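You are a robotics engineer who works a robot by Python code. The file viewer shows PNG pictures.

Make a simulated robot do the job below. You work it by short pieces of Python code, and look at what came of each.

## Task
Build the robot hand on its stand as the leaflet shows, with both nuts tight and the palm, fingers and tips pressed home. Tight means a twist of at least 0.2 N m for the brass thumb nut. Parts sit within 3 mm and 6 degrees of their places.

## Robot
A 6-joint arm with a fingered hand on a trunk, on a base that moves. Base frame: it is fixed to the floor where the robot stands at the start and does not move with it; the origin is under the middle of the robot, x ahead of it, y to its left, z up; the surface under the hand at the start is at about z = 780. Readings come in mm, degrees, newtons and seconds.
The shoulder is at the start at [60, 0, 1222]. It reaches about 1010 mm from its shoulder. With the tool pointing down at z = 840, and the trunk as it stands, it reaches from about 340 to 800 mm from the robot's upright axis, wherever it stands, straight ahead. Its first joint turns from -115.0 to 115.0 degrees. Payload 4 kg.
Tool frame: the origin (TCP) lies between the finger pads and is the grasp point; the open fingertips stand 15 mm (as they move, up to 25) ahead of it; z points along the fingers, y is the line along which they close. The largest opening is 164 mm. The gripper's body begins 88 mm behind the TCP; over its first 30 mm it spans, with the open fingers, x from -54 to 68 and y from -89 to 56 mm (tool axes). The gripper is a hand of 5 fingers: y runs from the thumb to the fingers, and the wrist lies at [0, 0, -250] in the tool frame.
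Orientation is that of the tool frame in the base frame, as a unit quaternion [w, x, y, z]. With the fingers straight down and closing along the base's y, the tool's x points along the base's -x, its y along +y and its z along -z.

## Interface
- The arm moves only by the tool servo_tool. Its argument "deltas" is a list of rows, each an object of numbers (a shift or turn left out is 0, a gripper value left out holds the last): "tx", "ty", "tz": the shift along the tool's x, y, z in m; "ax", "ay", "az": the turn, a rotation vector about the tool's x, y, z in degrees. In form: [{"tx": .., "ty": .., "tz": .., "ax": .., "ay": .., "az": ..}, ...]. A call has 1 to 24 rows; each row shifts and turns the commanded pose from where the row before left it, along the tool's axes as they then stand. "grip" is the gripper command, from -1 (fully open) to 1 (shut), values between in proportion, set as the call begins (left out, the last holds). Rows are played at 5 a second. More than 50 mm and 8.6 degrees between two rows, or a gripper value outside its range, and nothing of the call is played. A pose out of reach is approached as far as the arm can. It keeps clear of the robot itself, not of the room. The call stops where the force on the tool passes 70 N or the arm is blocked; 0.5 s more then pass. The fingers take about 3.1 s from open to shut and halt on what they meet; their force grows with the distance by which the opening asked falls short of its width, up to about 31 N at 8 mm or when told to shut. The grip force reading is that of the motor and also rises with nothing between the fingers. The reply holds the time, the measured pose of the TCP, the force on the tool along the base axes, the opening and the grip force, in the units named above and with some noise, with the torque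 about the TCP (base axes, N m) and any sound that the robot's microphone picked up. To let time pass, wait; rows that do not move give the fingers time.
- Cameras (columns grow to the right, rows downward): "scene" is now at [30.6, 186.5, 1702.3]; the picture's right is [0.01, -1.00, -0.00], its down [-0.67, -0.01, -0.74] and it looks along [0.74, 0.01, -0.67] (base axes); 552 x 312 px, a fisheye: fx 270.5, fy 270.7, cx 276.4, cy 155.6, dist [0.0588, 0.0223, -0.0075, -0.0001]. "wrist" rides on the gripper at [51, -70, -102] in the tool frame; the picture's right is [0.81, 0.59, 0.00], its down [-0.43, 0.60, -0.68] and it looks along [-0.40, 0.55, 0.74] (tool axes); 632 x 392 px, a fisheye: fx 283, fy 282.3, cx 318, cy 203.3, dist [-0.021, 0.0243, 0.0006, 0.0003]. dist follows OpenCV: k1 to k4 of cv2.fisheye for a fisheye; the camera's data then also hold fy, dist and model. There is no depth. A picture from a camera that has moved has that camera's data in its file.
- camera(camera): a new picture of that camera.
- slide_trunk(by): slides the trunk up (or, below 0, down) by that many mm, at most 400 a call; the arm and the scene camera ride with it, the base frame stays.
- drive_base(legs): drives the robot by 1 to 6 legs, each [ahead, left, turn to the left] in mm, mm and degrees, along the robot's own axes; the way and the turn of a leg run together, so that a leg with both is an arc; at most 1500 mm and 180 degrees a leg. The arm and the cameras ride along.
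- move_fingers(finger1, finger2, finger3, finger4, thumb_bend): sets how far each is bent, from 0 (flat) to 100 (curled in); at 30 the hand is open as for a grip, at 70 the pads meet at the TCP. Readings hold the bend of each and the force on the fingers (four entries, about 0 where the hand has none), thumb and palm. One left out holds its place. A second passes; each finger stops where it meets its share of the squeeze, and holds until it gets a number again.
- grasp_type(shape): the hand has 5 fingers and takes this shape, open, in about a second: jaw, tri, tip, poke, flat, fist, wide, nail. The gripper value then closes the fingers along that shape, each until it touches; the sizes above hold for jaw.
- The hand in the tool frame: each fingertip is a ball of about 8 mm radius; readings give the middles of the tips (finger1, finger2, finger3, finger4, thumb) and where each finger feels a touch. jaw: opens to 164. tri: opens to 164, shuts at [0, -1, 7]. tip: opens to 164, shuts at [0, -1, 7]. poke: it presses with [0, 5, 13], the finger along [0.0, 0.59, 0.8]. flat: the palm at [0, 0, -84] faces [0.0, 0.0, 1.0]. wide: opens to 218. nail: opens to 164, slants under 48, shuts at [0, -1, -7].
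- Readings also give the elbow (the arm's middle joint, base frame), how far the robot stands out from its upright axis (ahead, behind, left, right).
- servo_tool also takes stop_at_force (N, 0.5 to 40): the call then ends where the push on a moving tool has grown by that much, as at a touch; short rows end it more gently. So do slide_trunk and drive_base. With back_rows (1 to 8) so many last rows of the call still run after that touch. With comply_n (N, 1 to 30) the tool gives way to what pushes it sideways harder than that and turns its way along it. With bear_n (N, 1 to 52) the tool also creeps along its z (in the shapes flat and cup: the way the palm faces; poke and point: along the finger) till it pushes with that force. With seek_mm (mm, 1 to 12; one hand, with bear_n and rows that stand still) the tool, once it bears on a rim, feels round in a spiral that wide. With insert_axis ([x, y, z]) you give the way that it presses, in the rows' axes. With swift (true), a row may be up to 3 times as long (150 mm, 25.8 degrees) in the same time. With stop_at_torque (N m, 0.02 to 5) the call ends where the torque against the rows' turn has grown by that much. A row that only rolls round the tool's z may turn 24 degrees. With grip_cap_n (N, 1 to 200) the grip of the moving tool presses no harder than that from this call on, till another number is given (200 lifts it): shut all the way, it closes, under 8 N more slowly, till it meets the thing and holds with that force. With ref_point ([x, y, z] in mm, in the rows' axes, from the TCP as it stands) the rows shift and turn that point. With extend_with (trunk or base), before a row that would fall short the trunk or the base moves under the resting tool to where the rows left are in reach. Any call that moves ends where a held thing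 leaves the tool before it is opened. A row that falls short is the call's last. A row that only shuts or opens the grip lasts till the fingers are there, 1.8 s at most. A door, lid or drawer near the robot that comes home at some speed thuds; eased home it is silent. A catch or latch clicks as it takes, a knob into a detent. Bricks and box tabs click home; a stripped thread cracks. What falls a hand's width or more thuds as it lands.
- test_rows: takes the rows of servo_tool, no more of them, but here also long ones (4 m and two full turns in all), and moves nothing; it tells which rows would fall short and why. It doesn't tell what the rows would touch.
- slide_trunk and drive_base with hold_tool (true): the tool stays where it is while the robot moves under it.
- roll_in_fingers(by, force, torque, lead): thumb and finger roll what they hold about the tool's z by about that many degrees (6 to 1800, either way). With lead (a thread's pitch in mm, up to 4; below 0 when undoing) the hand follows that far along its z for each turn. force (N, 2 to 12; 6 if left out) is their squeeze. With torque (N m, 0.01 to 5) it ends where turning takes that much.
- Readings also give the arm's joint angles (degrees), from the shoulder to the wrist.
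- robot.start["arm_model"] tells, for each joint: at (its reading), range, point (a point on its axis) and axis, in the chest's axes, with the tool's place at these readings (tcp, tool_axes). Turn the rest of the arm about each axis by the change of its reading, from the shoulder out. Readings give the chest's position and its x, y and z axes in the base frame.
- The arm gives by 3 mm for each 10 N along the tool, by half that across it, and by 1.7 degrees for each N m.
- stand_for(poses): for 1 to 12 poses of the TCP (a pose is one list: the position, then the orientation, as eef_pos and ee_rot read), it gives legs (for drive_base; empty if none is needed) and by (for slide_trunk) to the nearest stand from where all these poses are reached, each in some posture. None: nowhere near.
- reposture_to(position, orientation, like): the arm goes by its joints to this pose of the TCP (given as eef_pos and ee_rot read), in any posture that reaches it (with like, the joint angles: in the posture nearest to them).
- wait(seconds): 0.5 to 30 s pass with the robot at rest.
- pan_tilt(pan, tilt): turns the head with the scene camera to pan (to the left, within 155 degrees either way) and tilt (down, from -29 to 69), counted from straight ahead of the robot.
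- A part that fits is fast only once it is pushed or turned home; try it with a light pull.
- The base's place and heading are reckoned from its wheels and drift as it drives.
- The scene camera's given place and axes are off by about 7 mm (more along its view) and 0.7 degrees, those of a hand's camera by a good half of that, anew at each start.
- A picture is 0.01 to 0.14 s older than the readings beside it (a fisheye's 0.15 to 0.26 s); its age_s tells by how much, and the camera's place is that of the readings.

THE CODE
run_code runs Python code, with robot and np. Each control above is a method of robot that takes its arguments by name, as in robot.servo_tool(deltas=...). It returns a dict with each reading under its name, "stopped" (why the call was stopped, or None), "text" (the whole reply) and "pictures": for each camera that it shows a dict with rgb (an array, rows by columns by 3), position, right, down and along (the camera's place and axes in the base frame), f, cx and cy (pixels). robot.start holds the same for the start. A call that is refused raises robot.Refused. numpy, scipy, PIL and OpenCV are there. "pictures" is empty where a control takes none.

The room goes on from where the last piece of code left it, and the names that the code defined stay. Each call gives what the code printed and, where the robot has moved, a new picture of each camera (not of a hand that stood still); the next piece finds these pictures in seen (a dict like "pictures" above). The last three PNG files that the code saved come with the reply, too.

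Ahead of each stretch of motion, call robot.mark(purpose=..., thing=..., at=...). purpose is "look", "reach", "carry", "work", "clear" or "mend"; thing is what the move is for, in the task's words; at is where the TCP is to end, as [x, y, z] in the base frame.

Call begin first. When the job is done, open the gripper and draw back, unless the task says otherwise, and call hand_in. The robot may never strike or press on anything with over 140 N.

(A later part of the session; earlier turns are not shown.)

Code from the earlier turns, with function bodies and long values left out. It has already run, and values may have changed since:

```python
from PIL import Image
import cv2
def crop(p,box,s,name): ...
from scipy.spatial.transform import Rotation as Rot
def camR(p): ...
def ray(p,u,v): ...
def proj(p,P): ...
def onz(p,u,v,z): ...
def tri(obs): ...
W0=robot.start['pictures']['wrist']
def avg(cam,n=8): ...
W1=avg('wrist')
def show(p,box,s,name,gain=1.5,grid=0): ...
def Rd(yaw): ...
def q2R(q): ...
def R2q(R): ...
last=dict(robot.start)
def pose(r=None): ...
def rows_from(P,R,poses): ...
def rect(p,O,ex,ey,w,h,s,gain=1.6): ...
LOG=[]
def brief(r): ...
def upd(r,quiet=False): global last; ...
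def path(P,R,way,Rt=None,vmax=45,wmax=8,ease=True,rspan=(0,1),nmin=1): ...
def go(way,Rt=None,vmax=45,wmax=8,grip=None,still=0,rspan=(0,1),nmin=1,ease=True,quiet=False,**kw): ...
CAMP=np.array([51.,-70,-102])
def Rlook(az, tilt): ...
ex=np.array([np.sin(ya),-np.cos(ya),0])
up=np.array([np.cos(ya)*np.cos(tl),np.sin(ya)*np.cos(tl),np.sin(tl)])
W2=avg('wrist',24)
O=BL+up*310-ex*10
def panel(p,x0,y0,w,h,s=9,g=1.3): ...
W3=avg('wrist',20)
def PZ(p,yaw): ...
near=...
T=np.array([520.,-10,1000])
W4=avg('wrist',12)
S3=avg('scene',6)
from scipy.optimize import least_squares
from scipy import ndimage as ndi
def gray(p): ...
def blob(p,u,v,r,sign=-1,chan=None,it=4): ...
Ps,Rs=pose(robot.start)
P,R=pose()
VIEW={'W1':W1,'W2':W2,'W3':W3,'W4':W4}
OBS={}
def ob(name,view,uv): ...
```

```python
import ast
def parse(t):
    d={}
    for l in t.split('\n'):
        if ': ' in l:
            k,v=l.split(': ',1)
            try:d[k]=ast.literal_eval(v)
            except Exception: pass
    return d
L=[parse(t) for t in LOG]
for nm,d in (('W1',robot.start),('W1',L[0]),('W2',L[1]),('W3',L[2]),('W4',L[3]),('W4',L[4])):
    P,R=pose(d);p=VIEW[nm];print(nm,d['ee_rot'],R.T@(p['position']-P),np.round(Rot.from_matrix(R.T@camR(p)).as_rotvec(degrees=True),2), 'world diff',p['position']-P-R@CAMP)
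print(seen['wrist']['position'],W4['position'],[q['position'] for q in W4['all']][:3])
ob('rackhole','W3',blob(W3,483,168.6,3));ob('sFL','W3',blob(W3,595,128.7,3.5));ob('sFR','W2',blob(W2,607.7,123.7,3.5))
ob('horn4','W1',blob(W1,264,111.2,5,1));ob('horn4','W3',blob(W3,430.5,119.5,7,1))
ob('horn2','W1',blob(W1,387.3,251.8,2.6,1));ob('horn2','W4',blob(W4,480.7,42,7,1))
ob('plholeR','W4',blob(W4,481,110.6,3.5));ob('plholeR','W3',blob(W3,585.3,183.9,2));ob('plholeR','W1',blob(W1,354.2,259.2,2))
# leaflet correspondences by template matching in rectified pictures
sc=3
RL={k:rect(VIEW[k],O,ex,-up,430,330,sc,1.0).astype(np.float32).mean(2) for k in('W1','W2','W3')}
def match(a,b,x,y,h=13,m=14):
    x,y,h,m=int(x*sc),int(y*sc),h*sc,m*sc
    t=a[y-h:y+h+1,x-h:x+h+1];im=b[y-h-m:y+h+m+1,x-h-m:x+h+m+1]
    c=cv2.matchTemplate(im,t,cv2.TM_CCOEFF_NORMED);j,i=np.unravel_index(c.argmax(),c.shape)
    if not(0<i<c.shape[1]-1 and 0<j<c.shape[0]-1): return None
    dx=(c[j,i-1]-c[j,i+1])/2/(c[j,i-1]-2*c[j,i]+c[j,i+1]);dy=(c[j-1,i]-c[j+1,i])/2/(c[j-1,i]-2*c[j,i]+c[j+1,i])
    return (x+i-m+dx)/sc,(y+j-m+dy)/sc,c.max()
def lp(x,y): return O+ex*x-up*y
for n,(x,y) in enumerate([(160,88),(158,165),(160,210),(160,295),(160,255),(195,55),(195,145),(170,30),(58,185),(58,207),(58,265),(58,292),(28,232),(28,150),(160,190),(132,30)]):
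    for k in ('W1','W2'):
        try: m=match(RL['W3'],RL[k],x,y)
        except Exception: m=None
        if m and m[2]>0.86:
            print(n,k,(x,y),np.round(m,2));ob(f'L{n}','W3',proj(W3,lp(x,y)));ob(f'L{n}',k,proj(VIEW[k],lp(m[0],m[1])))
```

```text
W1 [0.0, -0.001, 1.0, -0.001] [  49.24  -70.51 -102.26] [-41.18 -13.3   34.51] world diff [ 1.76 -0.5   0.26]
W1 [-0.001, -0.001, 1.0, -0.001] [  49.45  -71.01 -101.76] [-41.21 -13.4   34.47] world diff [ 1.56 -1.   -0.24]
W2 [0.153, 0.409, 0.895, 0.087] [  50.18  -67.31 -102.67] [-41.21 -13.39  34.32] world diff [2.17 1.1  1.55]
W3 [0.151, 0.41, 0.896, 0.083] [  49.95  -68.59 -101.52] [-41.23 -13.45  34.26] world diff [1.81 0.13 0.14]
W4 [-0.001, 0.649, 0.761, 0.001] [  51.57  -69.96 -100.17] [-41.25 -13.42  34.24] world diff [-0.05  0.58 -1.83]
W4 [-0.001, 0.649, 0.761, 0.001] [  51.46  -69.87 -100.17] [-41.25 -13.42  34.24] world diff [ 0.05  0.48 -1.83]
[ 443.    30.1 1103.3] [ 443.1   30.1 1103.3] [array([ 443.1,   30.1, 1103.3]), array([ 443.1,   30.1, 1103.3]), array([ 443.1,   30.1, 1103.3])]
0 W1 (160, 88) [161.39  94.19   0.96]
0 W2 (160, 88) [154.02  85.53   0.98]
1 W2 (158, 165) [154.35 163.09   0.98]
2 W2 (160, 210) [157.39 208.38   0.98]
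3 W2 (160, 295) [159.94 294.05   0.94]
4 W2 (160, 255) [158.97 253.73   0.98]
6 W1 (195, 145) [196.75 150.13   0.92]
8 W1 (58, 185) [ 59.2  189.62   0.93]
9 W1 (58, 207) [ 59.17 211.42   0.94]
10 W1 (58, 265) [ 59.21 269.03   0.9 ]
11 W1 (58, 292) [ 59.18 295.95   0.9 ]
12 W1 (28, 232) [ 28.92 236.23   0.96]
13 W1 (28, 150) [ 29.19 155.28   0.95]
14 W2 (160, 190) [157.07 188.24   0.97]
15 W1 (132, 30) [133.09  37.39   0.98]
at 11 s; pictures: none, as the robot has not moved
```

```python
def orth(M):
    u,s,v=np.linalg.svd(M);return u@v
RC=Rot.from_rotvec([-41.23,-13.41,34.3],degrees=True).as_matrix()
for nm,d in (('W1',robot.start),('W2',L[1]),('W3',L[2]),('W4',L[4])): VIEW[nm]['eef']=pose(d)
def mkcam(p,m,src='cam',e=None):
    Rc=orth(camR(p)) if 'raw' not in p else p['raw'][1]
    pos=p['position'] if 'raw' not in p else p['raw'][0]
    Rt=Rc@RC.T
    if src=='eef': pos=p['eef'][0]+Rt@CAMP
    q=dict(p);q['raw']=(p['position'],Rc) if 'raw' not in p else p['raw']
    Rn=Rt@Rot.from_rotvec(m[3:6],degrees=True).as_matrix()@RC
    pos=pos+Rt@m[:3]
    if e is not None:
        pos=pos+e[:3];Rn=Rot.from_rotvec(e[3:],degrees=True).as_matrix()@Rn
    q['position']=pos;q['right'],q['down'],q['along']=Rn.T
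    return q
def BA(src,sp=0.3,sa=0.03,views=None,verbose=True,extra=None):
    vs=views or list(VIEW)
    names=[n for n in OBS if sum(v in vs for v in OBS[n])>=2]
    X0=np.array([tri([(VIEW[v],*uv) for v,uv in OBS[n].items() if v in vs])[0] for n in names])
    def res(x):
        m=x[:6];E=x[6:6+6*len(vs)].reshape(-1,6);X=x[6+6*len(vs):].reshape(-1,3)
        out=[m[:3]/3,m[3:]/.35,(E[:,:3]/sp).ravel(),(E[:,3:]/sa).ravel()]
        for i,v in enumerate(vs):
            c=mkcam(VIEW[v],m,src,E[i]);idx=[j for j,n in enumerate(names) if v in OBS[n]]
            if idx: out.append((proj(c,X[idx])-np.array([OBS[names[j]][v] for j in idx])).ravel()/0.2)
        if extra: out.append(extra(m,dict(zip(names,X))))
        return np.concatenate(out)
    s=least_squares(res,np.r_[np.zeros(6+6*len(vs)),X0.ravel()],loss='soft_l1',f_scale=2)
    cov=np.linalg.inv(s.jac.T@s.jac)
    E=s.x[6:6+6*len(vs)].reshape(-1,6);X=dict(zip(names,s.x[6+6*len(vs):].reshape(-1,3)))
    if verbose:
        print(src,'cost',round(s.cost,1),'mount',s.x[:6],'sd',np.sqrt(np.diag(cov))[:6]);print(dict(zip(vs,E.round(2).tolist())))
        print({k:v.round(1).tolist() for k,v in X.items() if k[0]!='L'})
    return s.x[:6],dict(zip(vs,E)),X
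for src in('cam','eef'):
    BA(src);BA(src,1.0,0.1)
```

```text
cam cost 11.2 mount [-0.58 -0.48  1.84  0.18 -0.47  0.04] sd [0.78 1.08 2.14 0.12 0.07 0.11]
{'W1': [-0.0, -0.03, -0.14, -0.0, 0.01, 0.02], 'W2': [-0.08, 0.03, -0.27, 0.01, 0.01, 0.0], 'W3': [0.1, -0.11, 0.86, -0.01, -0.03, -0.03], 'W4': [-0.01, 0.11, -0.11, 0.0, 0.0, 0.01]}
{'sFL': [501.4, 11.4, 790.9], 'sFR': [520.9, -111.3, 790.7], 'sBR': [603.5, -97.6, 790.8], 'rackhole': [658.3, -137.4, 785.6], 'horn4': [538.4, -300.9, 820.6], 'horn2': [548.5, 170.0, 810.8], 'plholeR': [641.0, 157.6, 798.6]}
cam cost 4.1 mount [ 0.22 -0.45  0.42  0.1  -0.5   0.1 ] sd [1.41 1.61 2.64 0.17 0.15 0.18]
{'W1': [0.03, -0.18, -0.39, 0.01, -0.01, 0.04], 'W2': [-0.07, 0.0, -0.37, 0.06, 0.02, 0.0], 'W3': [0.1, -0.08, 1.19, -0.04, -0.03, -0.07], 'W4': [-0.06, 0.26, -0.29, -0.01, 0.01, 0.02]}
{'sFL': [501.6, 12.1, 792.6], 'sFR': [520.9, -110.5, 792.6], 'sBR': [603.6, -97.0, 792.4], 'rackhole': [658.4, -136.9, 787.3], 'horn4': [538.0, -300.5, 822.4], 'horn2': [548.4, 170.1, 813.3], 'plholeR': [641.0, 157.9, 800.6]}
eef cost 14.5 mount [ 0.13 -2.37  3.05 -0.02 -0.41  0.29] sd [0.79 1.12 2.28 0.12 0.07 0.11]
{'W1': [0.0, -0.06, 0.01, 0.0, -0.0, 0.02], 'W2': [-0.15, 0.13, -0.13, 0.02, 0.01, 0.01], 'W3': [0.19, -0.19, 0.5, -0.01, -0.03, -0.05], 'W4': [-0.04, 0.12, -0.29, 0.01, 0.01, 0.0]}
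{'sFL': [500.4, 11.5, 790.6], 'sFR': [519.4, -111.8, 790.0], 'sBR': [602.3, -98.4, 790.5], 'rackhole': [656.8, -138.4, 785.4], 'horn4': [536.3, -301.3, 819.1], 'horn2': [548.4, 170.5, 810.5], 'plholeR': [640.9, 157.4, 798.9]}
eef cost 5.7 mount [ 0.83 -1.37  0.86 -0.03 -0.45  0.32] sd [1.43 1.64 2.69 0.17 0.15 0.18]
{'W1': [0.08, -0.44, -0.07, 0.02, -0.04, 0.05], 'W2': [-0.13, 0.21, 0.1, 0.09, 0.01, 0.01], 'W3': [0.23, -0.11, 0.98, -0.05, -0.03, -0.09], 'W4': [-0.17, 0.33, -1.03, 0.01, 0.05, 0.01]}
{'sFL': [500.8, 12.3, 793.0], 'sFR': [519.6, -110.5, 792.7], 'sBR': [602.5, -97.3, 792.7], 'rackhole': [657.1, -137.4, 787.6], 'horn4': [536.3, -300.6, 821.7], 'horn2': [548.2, 170.2, 814.1], 'plholeR': [640.8, 157.6, 801.6]}
at 11 s; pictures: none, as the robot has not moved
```

```python
M,E,XX=BA('cam',0.6,0.05,verbose=False)
robot.mark(purpose='reach',thing='black ring',at=[595,-30,1000])
r=upd(robot.drive_base(legs=[[75,-20,0]]));print(r['robot x, y, heading'])
r=upd(robot.grasp_type(shape='jaw'));print(r['fingertips'])
def snap(name,n=10):
    p=avg('wrist',n);p['eef']=pose();p['tips']=np.array(last['fingertips']);VIEW[name]=p
    return mkcam(p,M)
c=snap('W5')
P,R=pose();print(c['raw'][0]-P-R@CAMP)
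show(c,(180,0,480,330),4.5,'a.png',gain=1.4,grid=20)
```

```text
t=12.4 pos=[ 594.1  -29.7 1001.7] yaw=-80.8 z_ax=[0.001, 0.002, -1.0] F=[-0.3, 0.2, 0.6] T=[-0.03, -0.01, 0.0] open=122.6 gf=0.1 ff=[0.1, 0.1, 0.1, 0.0, 0.0, 0.1] stop=None
[75.4, -23.2, -0.2]
t=13.3 pos=[ 594.3  -29.7 1001.6] yaw=-80.8 z_ax=[0.001, 0.002, -1.0] F=[-0.8, -0.6, 0.6] T=[-0.02, 0.02, 0.0] open=163.5 gf=0.0 ff=[0.0, 0.0, 0.0, 0.0, 0.0, 0.0] stop=None
[[85.5, -28.2, 5.9], [52.8, 72.0, 6.4], [-53.8, 71.3, 6.6], [-86.4, -27.9, 6.0], [-0.5, -90.8, 6.0]]
[ 1.02 -0.34 -0.06]
at 13 s; pictures: scene, wrist, a.png
```

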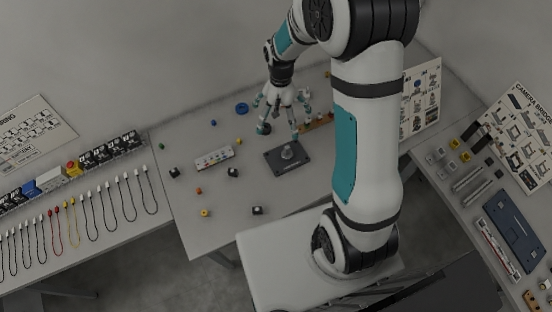

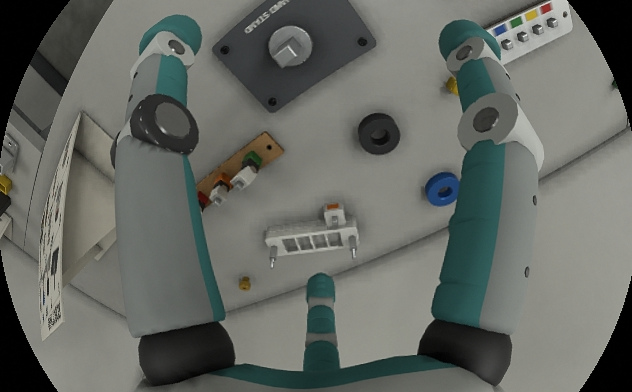

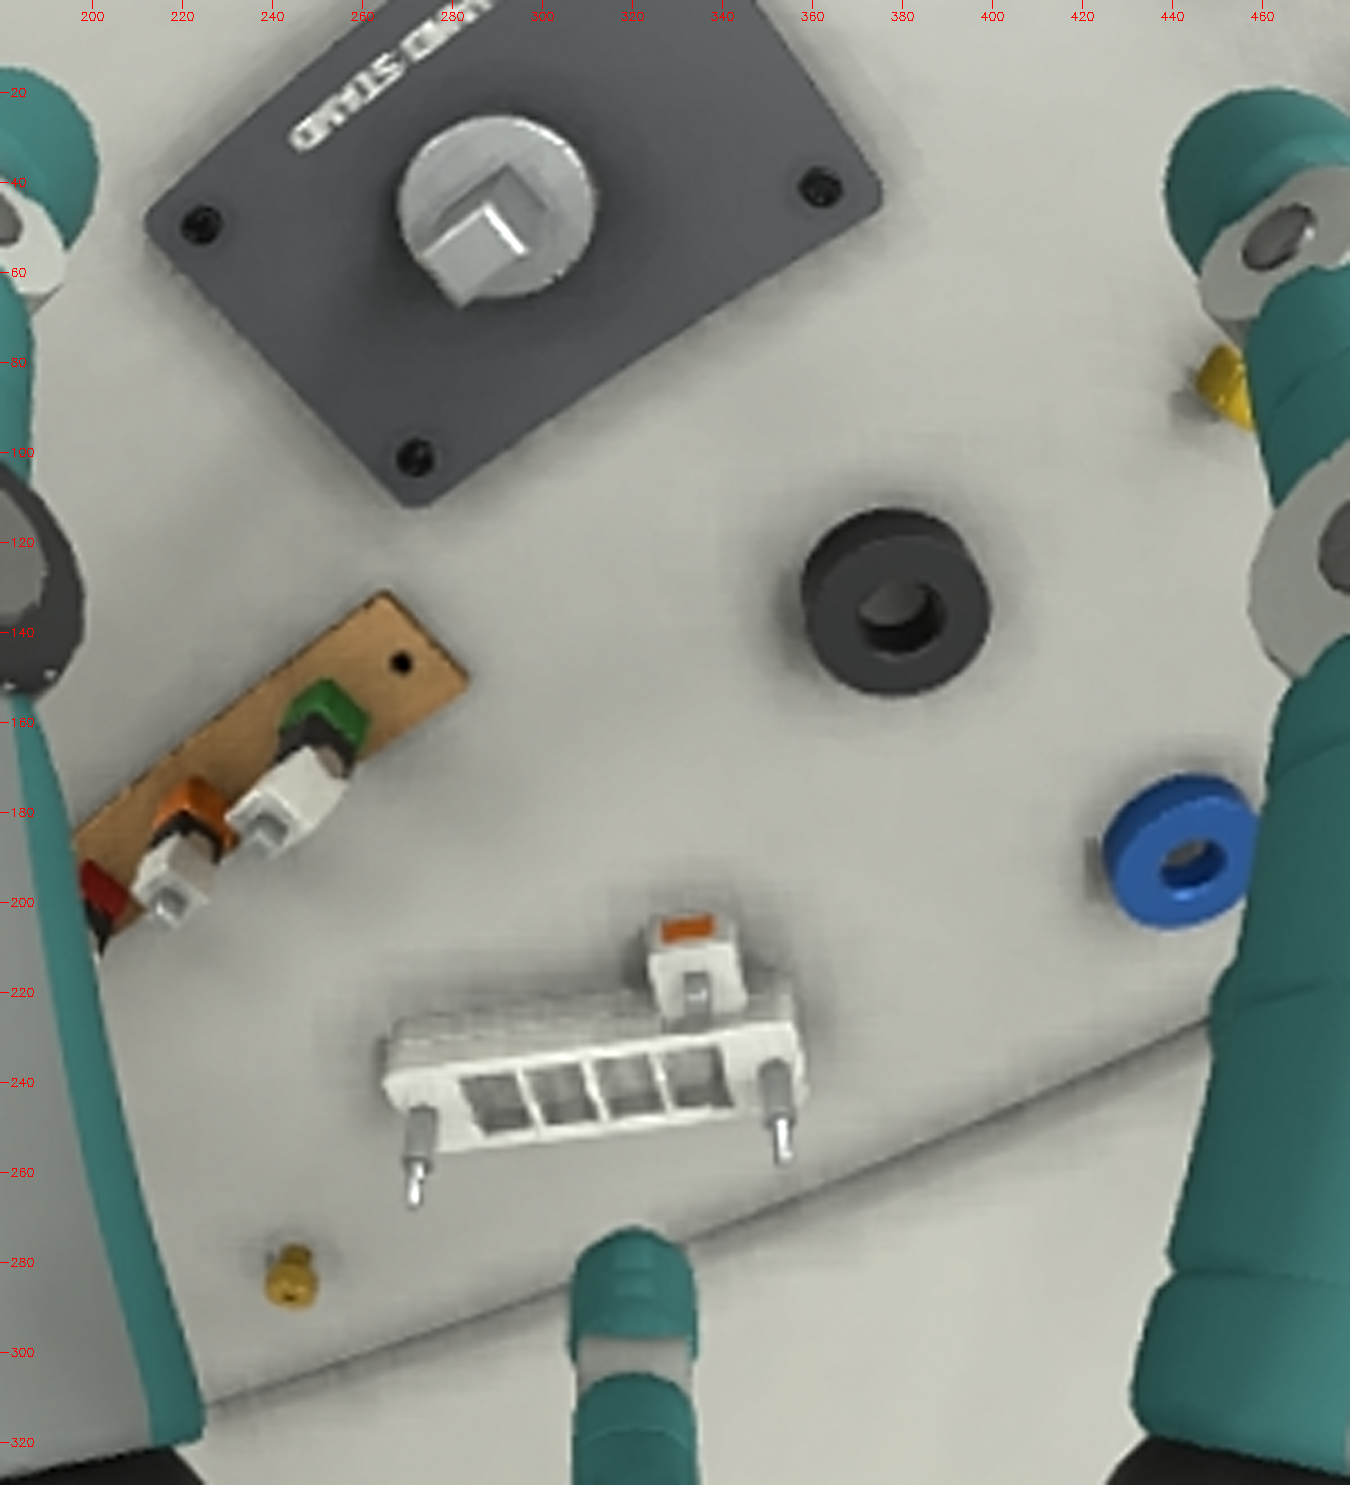

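```python
for k in('W1','W2','W3','W4'): VIEW[k]['grp']=0
VIEW['W5']['grp']=1;GRP=1
W5=VIEW['W5']
ob('sFR','W5',blob(W5,224,49.3,6.5));ob('sBL','W5',blob(W5,361.7,41.3,6.5));ob('sBR','W5',blob(W5,271.8,101,6));ob('rackhole','W5',blob(W5,268.6,146.7,4))
def snap(name,n=10):
    p=avg('wrist',n);p['eef']=pose();p['tips']=np.array(last['fingertips']);p['grp']=GRP;del p['all'];VIEW[name]=p
    return mkcam(p,M)
def shiftcam(c,g):
    q=dict(c);Rz=Rot.from_euler('z',g[2],degrees=True).as_matrix();o=np.array([560,-45,0.])
    q['position']=Rz@(c['position']-o)+o+[g[0],g[1],0]
    for k in('right','down','along'): q[k]=Rz@c[k]
    return q
CAM={}
def BA(src='cam',sp=0.5,sa=0.05,views=None,verbose=True,extra=None):
    vs=views or [v for v in VIEW if any(v in o for o in OBS.values())]
    names=[n for n in OBS if sum(v in vs for v in OBS[n])>=2]
    X0=np.array([tri([(VIEW[v],*uv) for v,uv in OBS[n].items() if v in vs])[0] for n in names])
    n1=6+6*len(vs);n2=n1+3*GRP
    IDX={v:[j for j,n in enumerate(names) if v in OBS[n]] for v in vs};UV={v:np.array([OBS[names[j]][v] for j in IDX[v]]) for v in vs}
    def cams(x):
        E=x[6:n1].reshape(-1,6);G=np.vstack([x[n1:n2].reshape(-1,3),np.zeros(3)])
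        return {v:shiftcam(mkcam(VIEW[v],x[:6],src,E[i]),G[VIEW[v]['grp']]) for i,v in enumerate(vs)}
    def res(x):
        m=x[:6];E=x[6:n1].reshape(-1,6);X=x[n2:].reshape(-1,3)
        out=[m[:3]/3,m[3:]/.35,(E[:,:3]/sp).ravel(),(E[:,3:]/sa).ravel(),(x[n1:n2].reshape(-1,3)/[6,6,.5]).ravel()]
        for v,c in cams(x).items():
            if IDX[v]: out.append((proj(c,X[IDX[v]])-UV[v]).ravel()/0.2)
        if extra: out.append(extra(m,dict(zip(names,X))))
        return np.concatenate(out)
    s=least_squares(res,np.r_[np.zeros(n2),X0.ravel()],loss='soft_l1',f_scale=2)
    cov=np.linalg.inv(s.jac.T@s.jac)
    E=s.x[6:n1].reshape(-1,6);X=dict(zip(names,s.x[n2:].reshape(-1,3)))
    if verbose:
        print(src,'cost',round(s.cost,1),'mount',s.x[:6],'sd',np.sqrt(np.diag(cov))[:6],'grp',s.x[n1:n2]);print(dict(zip(vs,E.round(2).tolist())))
        print({k:v.round(1).tolist() for k,v in X.items() if k[0]!='L'})
    return s.x[:6],cams(s.x),X
BA('eef');M,CAM,XX=BA('cam')
# generic edge fitter
def samp(a,uv):
    uv=uv.astype(np.float32)
    return ndi.map_coordinates(a,[uv[...,1],uv[...,0]],order=1,mode='nearest') if a.ndim==2 else np.stack([samp(a[...,k],uv) for k in range(3)],-1)
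def edgefit(model,x0,cams,rng=(4,2.5,1.5,1.5),prior=None,thr=2.0,verbose=True,masks=None):
    # model(x,c,i)-> list of (Nx3 polyline, polarity)
    x=np.array(x0,float)
    for R_ in rng:
        data=[]
        for i,c in enumerate(cams):
            img=c['rgbf'];D=[]
            for k,(pl,pol) in enumerate(model(x,c,i)):
                uv=proj(c,pl);t=np.gradient(uv,axis=0);t/=np.linalg.norm(t,axis=1)[:,None]+1e-9;n=np.stack([t[:,1],-t[:,0]],1)
                s=np.arange(-R_-.5,R_+.51,.25);pr=samp(img,uv[:,None]+s[None,:,None]*n[:,None])
                pr=ndi.gaussian_filter1d(pr,1.6,axis=1,order=1)*4
                g=np.linalg.norm(pr,axis=2)/1.73 if pol==0 else pol*pr.mean(2)
                g=g[:,2:-2];s=s[2:-2];j=g.argmax(1);ok=(j>0)&(j<len(s)-1)&(g.max(1)>thr);j=np.clip(j,1,len(s)-2);a=np.arange(len(j))
                den=g[a,j-1]-2*g[a,j]+g[a,j+1];off=s[j]+.25*np.clip((g[a,j-1]-g[a,j+1])/(2*np.minimum(den,-1e-6)),-1,1)
                ok&=(uv[:,0]>2)&(uv[:,0]<629)&(uv[:,1]>2)&(uv[:,1]<389)
                if 'mask' in c: ok&=samp(c['mask'].astype(np.float32),uv)<.1
                D.append((uv+off[:,None]*n,n,ok))
            data.append(D)
        def res(y):
            out=[]
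            for i,(c,D) in enumerate(zip(cams,data)):
                for (pl,pol),(q,n,ok) in zip(model(y,c,i),D): out.append((((proj(c,pl)-q)*n).sum(1))[ok]/.3)
            if prior is not None: out.append(prior(y)*3)
            return np.concatenate(out)
        s=least_squares(res,x,loss='soft_l1',f_scale=1.);x=s.x
    if verbose:
        try: sd=np.sqrt(np.diag(np.linalg.inv(s.jac.T@s.jac)))*2
        except Exception: sd=None
        print('fit',x,'sd',sd,'n',len(s.fun),'medres px',round(float(np.median(np.abs(s.fun))*.3),2))
    return x
def overlay(c,pls,s=8,name=None,pad=15,gain=1.5,box=None,grid=10):
    uvs=[proj(c,p[0] if isinstance(p,tuple) else p) for p in pls];A=np.vstack(uvs)
    if box is None: box=(max(0,int(A[:,0].min()-pad)),max(0,int(A[:,1].min()-pad)),min(c['rgb'].shape[1],int(A[:,0].max()+pad)),min(c['rgb'].shape[0],int(A[:,1].max()+pad)))
    a=show(c,box,s,None,gain,grid)
    for uv in uvs:
        q=((uv-box[:2]+.5)*s-.5)
        if len(q)==1: cv2.drawMarker(a,tuple(int(round(t)) for t in q[0]),(255,0,255),0,9,1)
        else: cv2.polylines(a,[(q*16).round().astype(np.int32)],False,(255,0,255),1,cv2.LINE_AA,4)
    if name: Image.fromarray(a).save(name)
    return a
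def tile(ims,name):
    h=max(i.shape[0] for i in ims);Image.fromarray(np.hstack([np.pad(i,((0,h-i.shape[0]),(0,4),(0,0))) for i in ims])).save(name)
def arc(x,y,z,r,a0=0,a1=360,n=36):
    a=np.radians(np.linspace(a0,a1,n));return np.stack([x+r*np.cos(a),y+r*np.sin(a),np.full(n,z)],1)
def seg(a,b,n=10,m=.12): return np.array(a,float)+np.linspace(m,1-m,n)[:,None]*(np.array(b,float)-np.array(a,float))
def ringm(x,c,i):
    az=np.degrees(np.arctan2(x[1]-c['position'][1],x[0]-c['position'][0]))
    return [(arc(x[0],x[1],x[2]+x[4],x[3],az-80,az+80,24),0),(arc(x[0],x[1],x[2],x[3],az+105,az+255,24),0),(arc(x[0],x[1],x[2]+x[4],x[5]),0)]
cs=[CAM[k] for k in('W5','W4','W1')]
print(onz(cs[0],378.5,136,798),onz(cs[0],444,191,796))
xb=edgefit(ringm,[*onz(cs[0],378.5,136,798)[:2],780,23,18,11],cs)
xl=edgefit(ringm,[*onz(cs[0],444,191,796)[:2],780,26,16,11],cs)
tile([overlay(c,ringm(x,c,0),8,pad=6) for x in(xb,xl) for c in cs[:2]],'a.png')
```

```text
eef cost 10.6 mount [ 0.7  -1.98  1.62 -0.06 -0.44  0.34] sd [0.97 1.27 2.47 0.13 0.09 0.13] grp [-0.85  0.8  -0.09]
{'W1': [0.03, -0.17, 0.0, 0.01, -0.01, 0.04], 'W2': [-0.19, 0.16, -0.08, 0.04, 0.01, 0.02], 'W3': [0.23, -0.18, 0.71, -0.02, -0.03, -0.07], 'W4': [-0.08, 0.19, -0.64, 0.01, 0.02, 0.0], 'W5': [0.01, -0.01, 0.04, -0.0, 0.0, 0.0]}
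{'sFL': [499.9, 12.9, 792.3], 'sFR': [518.6, -110.1, 791.7], 'sBR': [601.4, -97.1, 792.2], 'sBL': [582.3, 25.4, 793.3], 'rackhole': [656.0, -137.2, 786.9], 'horn4': [534.9, -300.1, 820.8], 'horn2': [547.9, 171.1, 813.0], 'plholeR': [640.4, 158.1, 801.0]}
cam cost 8.1 mount [ 0.07 -0.68  0.91  0.08 -0.5   0.1 ] sd [0.95 1.24 2.38 0.13 0.09 0.13] grp [-0.02 -0.62 -0.14]
{'W1': [0.02, -0.09, -0.2, -0.01, 0.0, 0.03], 'W2': [-0.11, 0.04, -0.33, 0.03, 0.02, 0.01], 'W3': [0.12, -0.13, 1.1, -0.02, -0.03, -0.05], 'W4': [-0.02, 0.17, -0.0, 0.0, 0.0, 0.01], 'W5': [0.0, 0.0, -0.23, 0.0, 0.0, 0.0]}
{'sFL': [501.7, 11.4, 792.4], 'sFR': [520.7, -111.3, 792.2], 'sBR': [603.4, -98.1, 792.4], 'sBL': [583.7, 24.3, 793.8], 'rackhole': [658.2, -137.9, 787.1], 'horn4': [537.4, -301.2, 822.0], 'horn2': [548.9, 169.4, 813.0], 'plholeR': [641.5, 156.8, 800.6]}
[700.11  -2.68 798.  ] [832.39  60.63 796.  ]
fit [702.16  -2.11 780.5   25.99  17.81  11.57] sd [0.3  0.13 0.6  0.18 0.62 0.16] n 249 medres px 0.19
fit [837.26  60.79 780.03  29.06  14.04  11.31] sd [0.69 0.23 0.74 0.32 0.63 0.21] n 244 medres px 0.23
at 13 s; pictures: a.png
```

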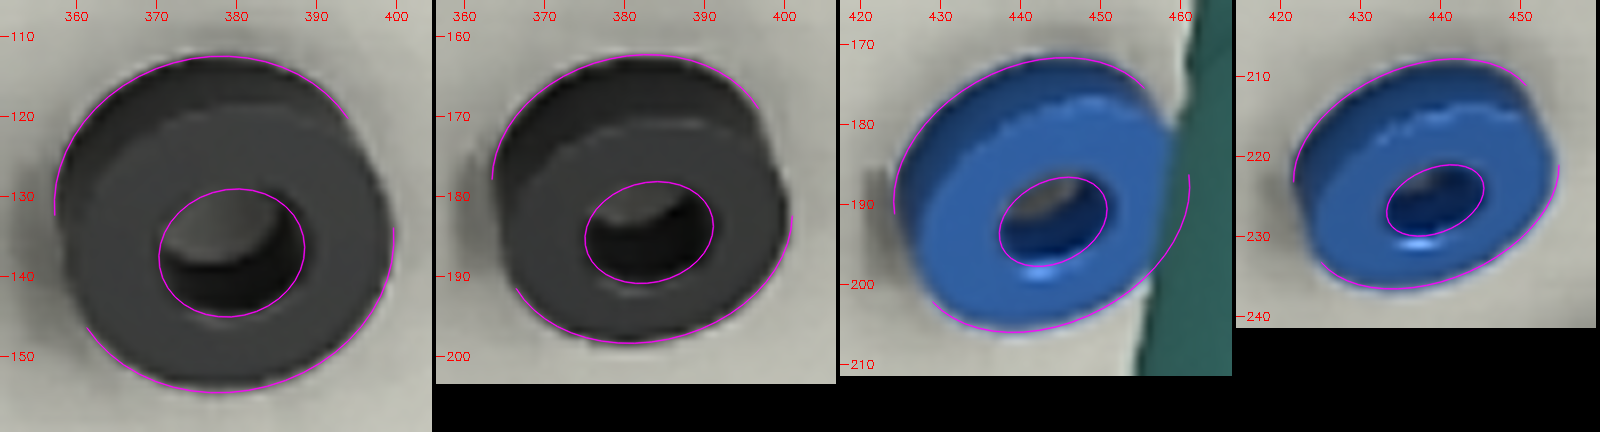

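```python
def frame(x,y,yaw,z=0.):
    Rz=Rot.from_euler('z',yaw,degrees=True).as_matrix()
    return lambda p: np.asarray(p,float)@Rz.T+[x,y,z]
def boxm(f,c,lo,hi,n=10,bottom=True,top=True,vert=True,m=.12,inner=True):
    # visible edges of a box given in a local frame f
    x0,y0,z0=lo;x1,y1,z1=hi;cs=[(x0,y0),(x1,y0),(x1,y1),(x0,y1)];out=[];vis=[]
    for k in range(4):
        a,b=f([*cs[k],z1]),f([*cs[(k+1)%4],z1]);t=b-a;nrm=np.array([t[1],-t[0],0]);vis.append(np.dot(c['position']-a,nrm)>0)
    vis=c.get('vis',{}).setdefault((round(lo[0]/5),round(hi[2]/10)),vis) if 'vis' in c else vis
    for k in range(4):
        a,b=cs[k],cs[(k+1)%4]
        if top and (inner or not vis[k]): out.append((seg(f([*a,z1]),f([*b,z1]),n,m),0))
        if bottom and vis[k]: out.append((seg(f([*a,z0]),f([*b,z0]),n,m),0))
        if vert and (vis[k]!=vis[k-1]): out.append((seg(f([*a,z0]),f([*a,z1]),n,m),0))
    return out
def standm(x,c,i):
    f=frame(x[0],x[1],x[2]);az=np.degrees(np.arctan2(x[1]-c['position'][1],x[0]-c['position'][0]))
    o=boxm(f,c,(-x[3],-x[3],x[4]-30),(x[3],x[3],x[4]),bottom=False,inner=False)
    o+=[(arc(x[0],x[1],x[5],x[6],az+50,az+310,30),0)]
    o+=boxm(f,c,(-x[7],-x[8],780),(x[7],x[8],x[9]),vert=False,inner=False,bottom=True)
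    return o
print(tri([(cs[0],285.3,56.5),(cs[1],304.3,132.5),(cs[2],344.2,220.7)]),tri([(cs[0],290,45.3),(cs[1],306.3,111),(cs[2],342.5,204)]))
xs=edgefit(standm,[552.4,-43.4,9,8,870,815,20,52,72,790],cs,rng=(3,2,1.5,1.5))
tile([overlay(c,standm(xs,c,0),5,pad=4) for c in cs[:2]],'a.png')
```

```text
(array([552.39, -42.48, 860.59]), [array([-0.5 , -0.62]), array([ 0.26, -0.23]), array([-0.36,  0.17])]) (array([551.99, -42.62, 811.15]), [array([ 0.07, -0.14]), array([0.04, 0.32]), array([ 0.08, -0.09])])
Traceback (most recent call last):
  File "code16", line 24, in <module>
    xs=edgefit(standm,[552.4,-43.4,9,8,870,815,20,52,72,790],cs,rng=(3,2,1.5,1.5))
  File "code15", line 67, in edgefit
    s=least_squares(res,x,loss='soft_l1',f_scale=1.);x=s.x
  File "code15", line 64, in res
    for (pl,pol),(q,n,ok) in zip(model(y,c,i),D): out.append((((proj(c,pl)-q)*n).sum(1))[ok]/.3)
                                                                ~~~~~~~~~~^~
ValueError: operands could not be broadcast together with shapes (10,2) (30,2)
at 13 s; pictures: none, as the robot has not moved
```

```python
VIS={'mode':None,'l':[],'i':0}
def frozen(v):
    if VIS['mode']=='rec': VIS['l'].append(v)
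    elif VIS['mode']=='play': v=VIS['l'][VIS['i']];VIS['i']+=1
    return v
def boxm(f,c,lo,hi,n=10,bottom=True,top=True,vert=True,m=.12,inner=True,outer=True):
    x0,y0,z0=lo;x1,y1,z1=hi;cs=[(x0,y0),(x1,y0),(x1,y1),(x0,y1)];out=[];vis=[]
    for k in range(4):
        a,b=f([*cs[k],z1]),f([*cs[(k+1)%4],z1]);t=b-a;nrm=np.array([t[1],-t[0],0]);vis.append(np.dot(c['position']-a,nrm)>0)
    vis=frozen(vis)
    for k in range(4):
        a,b=cs[k],cs[(k+1)%4]
        if top and (inner if vis[k] else outer): out.append((seg(f([*a,z1]),f([*b,z1]),n,m),0))
        if bottom and vis[k]: out.append((seg(f([*a,z0]),f([*b,z0]),n,m),0))
        if vert and (vis[k]!=vis[k-1]): out.append((seg(f([*a,z0]),f([*a,z1]),n,m),0))
    return out
def edgefit(model,x0,cams,rng=(4,2.5,1.5,1.5),prior=None,thr=2.0,verbose=True,fix=()):
    x=np.array(x0,float);free=[k for k in range(len(x)) if k not in fix]
    for R_ in rng:
        data=[];VIS.update(mode='rec',l=[])
        for i,c in enumerate(cams):
            img=c['rgbf'];D=[]
            for k,(pl,pol) in enumerate(model(x,c,i)):
                uv=proj(c,pl);t=np.gradient(uv,axis=0);t/=np.linalg.norm(t,axis=1)[:,None]+1e-9;n=np.stack([t[:,1],-t[:,0]],1)
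                s=np.arange(-R_-.5,R_+.51,.25);s2=np.arange(-R_-2,R_+2.01,.25);pr=samp(img,uv[:,None]+s2[None,:,None]*n[:,None])
                pr=ndi.gaussian_filter1d(pr,2.0,axis=1,order=1)[:,6:6+len(s)]*4
                g=np.linalg.norm(pr,axis=2)/1.73 if pol==0 else pol*pr.mean(2)
                j=g.argmax(1);ok=(j>0)&(j<len(s)-1)&(g.max(1)>thr);j=np.clip(j,1,len(s)-2);a=np.arange(len(j))
                den=g[a,j-1]-2*g[a,j]+g[a,j+1];off=s[j]+.25*np.clip((g[a,j-1]-g[a,j+1])/(2*np.minimum(den,-1e-6)),-1,1)
                ok&=(uv[:,0]>2)&(uv[:,0]<629)&(uv[:,1]>2)&(uv[:,1]<389)
                if 'mask' in c: ok&=samp(c['mask'].astype(np.float32),uv)<.1
                D.append((uv+off[:,None]*n,n,ok))
            data.append(D)
        def res(z):
            y=x.copy();y[free]=z;out=[];VIS.update(mode='play',i=0)
            for i,(c,D) in enumerate(zip(cams,data)):
                for (pl,pol),(q,n,ok) in zip(model(y,c,i),D): out.append((((proj(c,pl)-q)*n).sum(1))[ok]/.3)
            if prior is not None: out.append(np.asarray(prior(y))*3)
            out.append((z-np.array(x0,float)[free])/20)
            return np.concatenate(out)
        s=least_squares(res,x[free],loss='soft_l1',f_scale=1.);x[free]=s.x
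    VIS['mode']=None
    if verbose:
        try: sd=np.sqrt(np.diag(np.linalg.inv(s.jac.T@s.jac)))*2
        except Exception: sd=None
        print('fit',x,'sd',sd,'n',len(s.fun),'medres px',round(float(np.median(np.abs(s.fun))*.3),2))
    return x
xs=edgefit(standm,[552.4,-43.4,9,8,861,811,20,52,72,790],cs,rng=(3,2,1.5,1.5))
tile([overlay(c,standm(xs,c,0),5,pad=4) for c in cs[:2]],'a.png')
```

```text
fit [552.2  -43.16   8.98   8.46 859.67 812.22  21.77  54.79  74.92 791.39] sd [0.12 0.1  0.17 0.16 0.69 0.46 0.11 0.18 0.18 0.53] n 292 medres px 0.17
at 13 s; pictures: a.png
```

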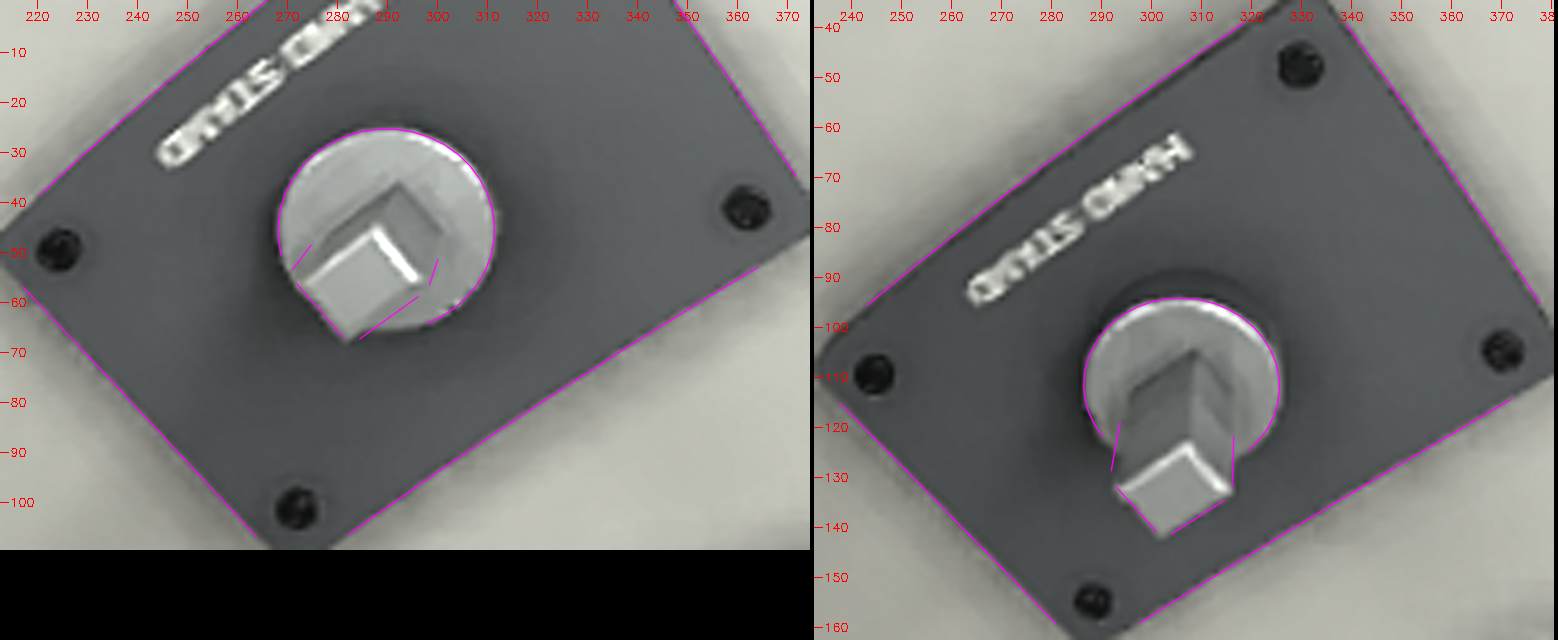

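```python
def G(o): return float(np.clip(1-2*o/164.,-1,1))
robot.mark(purpose='reach',thing='black ring',at=[702.2,-2.1,806])
r=go([[690,-5,900],[702.2,-2.1,850]],Rd(-81),grip=G(76),vmax=30,still=1);print(r['fingertips'],r['bend'])
c=snap('W6');P,R=pose();print(c['raw'][0]-P-R@CAMP)
overlay(c,ringm(xb,c,0),4,'a.png',box=(130,0,510,300),grid=20);
```

```text
t=15.5 pos=[703.   -2.  851.6] yaw=-80.8 z_ax=[0.001, 0.002, -1.0] F=[-0.4, 0.1, -0.1] T=[-0.01, 0.02, -0.02] open=72.6 gf=0.1 ff=[0.1, 0.0, 0.0, 0.1, 0.0, 0.0] stop=None
    joints allow a turn about the tool's z of: [180.0, -160.0]
[[38.1, -11.5, 5.7], [22.8, 31.2, 4.9], [-23.4, 32.7, 5.2], [-38.2, -11.7, 5.2], [-0.6, -44.0, 6.1]] [55.0, 55.0, 55.0, 55.0, 51.0]
[ 0.22 -0.04 -0.86]
at 15 s; pictures: scene, wrist, a.png
```

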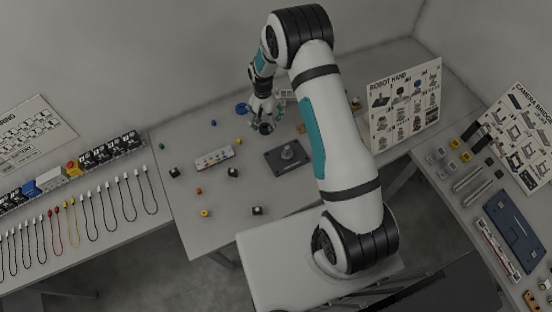

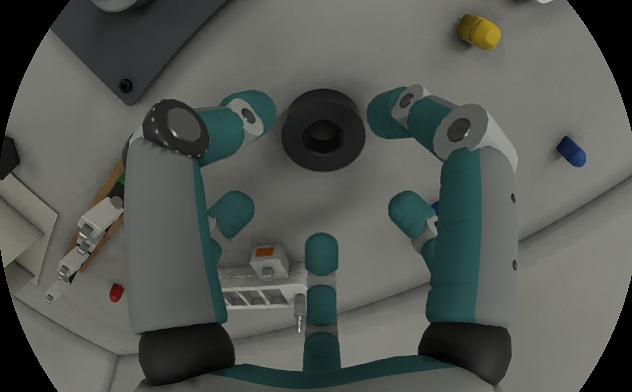

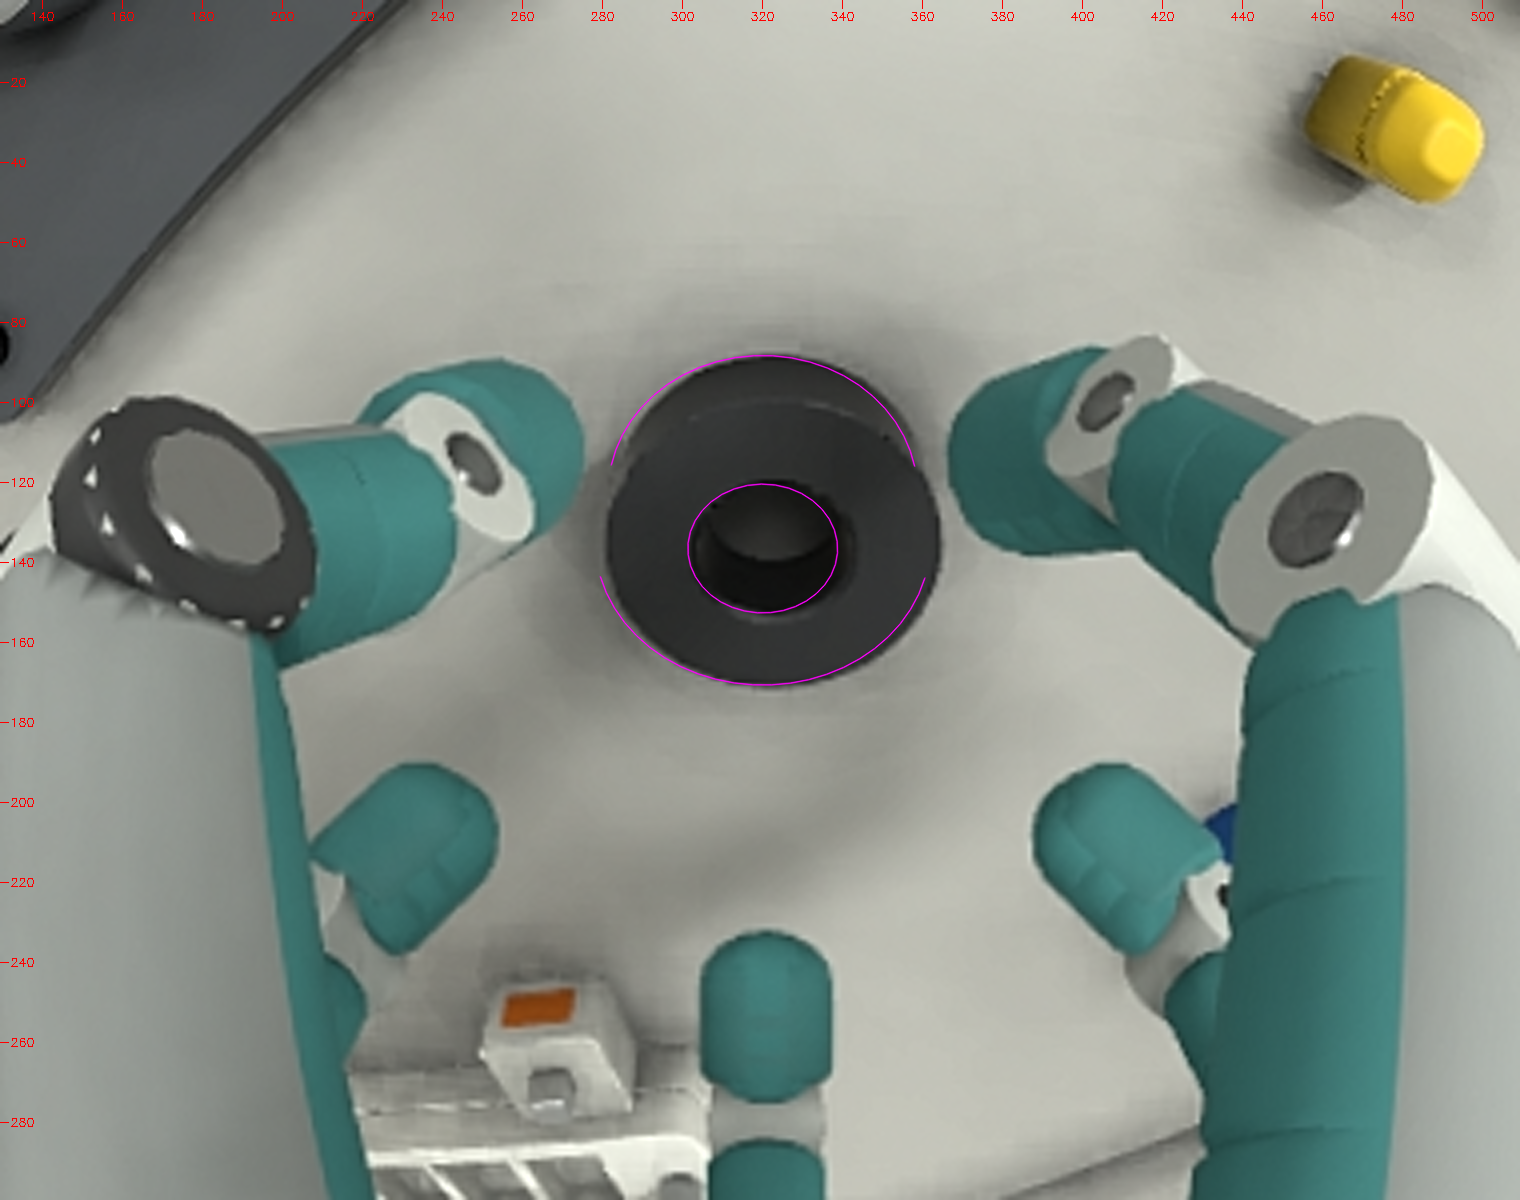

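```python
W6=VIEW['W6']
ob('sBR','W6',blob(W6,125,85.5,8))
for k in('W1','W4','W5','W6'):
    cc=CAM.get(k,c);x=edgefit(ringm,[702.2,-2.1,780,26,18,11.7],[cc],fix=(2,3,4,5),verbose=False);print(k,x[:2]);ob('blackring',k,proj(cc,[x[0],x[1],795]))
M,CAM,XX=BA('cam')
# fingertips as seen, against the readings
c=CAM['W6'];P,R=pose()
nom=W6['tips']
a=show(c,(200,60,440,290),5,None,grid=10)
for t in nom:
    X=P+R@t;d=X-c['position'];d/=np.linalg.norm(d);e1=np.cross(d,[0,0,1]);e1/=np.linalg.norm(e1);e2=np.cross(d,e1);an=np.linspace(0,2*np.pi,40)
    q=(proj(c,X+8*(np.cos(an)[:,None]*e1+np.sin(an)[:,None]*e2))-(200,60)+.5)*5-.5
    cv2.polylines(a,[(q*16).astype(np.int32)],False,(255,0,255),1,cv2.LINE_AA,4)
Image.fromarray(a).save('a.png')
T=np.array([*XX['blackring'][:2],798.])
r=go(T,Rd(-81),vmax=18,stop_at_force=None) if False else go(T,Rd(-81),vmax=18)
r=upd(robot.servo_tool(deltas=[{'tx':0.}]*3,grip=1.,grip_cap_n=14));print(r['fingertips'],r['bend'])
```

```text
W1 [702.99  -2.09]
W4 [702.65  -2.33]
W5 [702.13  -1.87]
W6 [703.05  -0.75]
cam cost 10.1 mount [-0.12 -1.41  1.74  0.02 -0.45  0.06] sd [0.9  1.17 2.35 0.11 0.09 0.12] grp [ 0.02 -0.1   0.02]
{'W1': [-0.0, -0.09, -0.13, -0.01, 0.0, 0.04], 'W2': [-0.01, 0.03, -0.46, 0.02, 0.02, 0.0], 'W3': [0.1, -0.07, 1.08, -0.02, -0.03, -0.06], 'W4': [-0.08, 0.14, 0.08, -0.01, 0.0, 0.01], 'W5': [0.14, 0.35, -0.09, 0.03, -0.01, 0.01], 'W6': [-0.14, -0.35, -0.18, -0.01, 0.0, -0.01]}
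{'sFL': [501.1, 11.7, 791.9], 'sFR': [520.5, -110.8, 791.4], 'sBR': [603.2, -97.4, 791.8], 'sBL': [583.9, 24.9, 791.6], 'rackhole': [658.0, -137.1, 786.5], 'horn4': [537.9, -300.9, 821.3], 'horn2': [547.7, 169.7, 812.7], 'plholeR': [640.3, 157.6, 800.2], 'blackring': [702.3, -1.2, 794.2]}
t=16.8 pos=[700.7  -0.8 796.5] yaw=-81.2 z_ax=[-0.002, 0.001, -1.0] F=[0.0, 0.1, -1.0] T=[0.01, -0.02, 0.01] open=74.4 gf=0.0 ff=[0.0, 0.0, 0.0, 0.0, 0.0, 0.1] stop=None
    joints allow a turn about the tool's z of: [180.0, -160.0]
t=18.5 pos=[700.6  -1.  796.4] yaw=-81.2 z_ax=[-0.002, 0.001, -1.0] F=[-0.5, 0.3, 0.4] T=[0.03, -0.02, 0.02] open=47.4 gf=14.5 ff=[11.8, 12.2, 12.0, 11.4, 13.0, 0.0] stop=None
    mean force: [0.01, -0.03, 0.01] | touch: [[25.5, -8.2, 5.9], [15.6, 21.0, 6.4], [-14.7, 20.5, 6.1], [-23.7, -7.8, 6.0], [0.9, -25.3, 6.7]] | joints allow a turn about the tool's z of: [180.0, -160.0]
[[29.9, -9.1, 5.7], [18.2, 26.3, 6.3], [-17.7, 24.9, 6.6], [-28.2, -8.5, 5.5], [0.0, -31.2, 5.8]] [59.0, 59.0, 59.0, 59.0, 59.0]
at 19 s; pictures: scene, wrist, a.png
```

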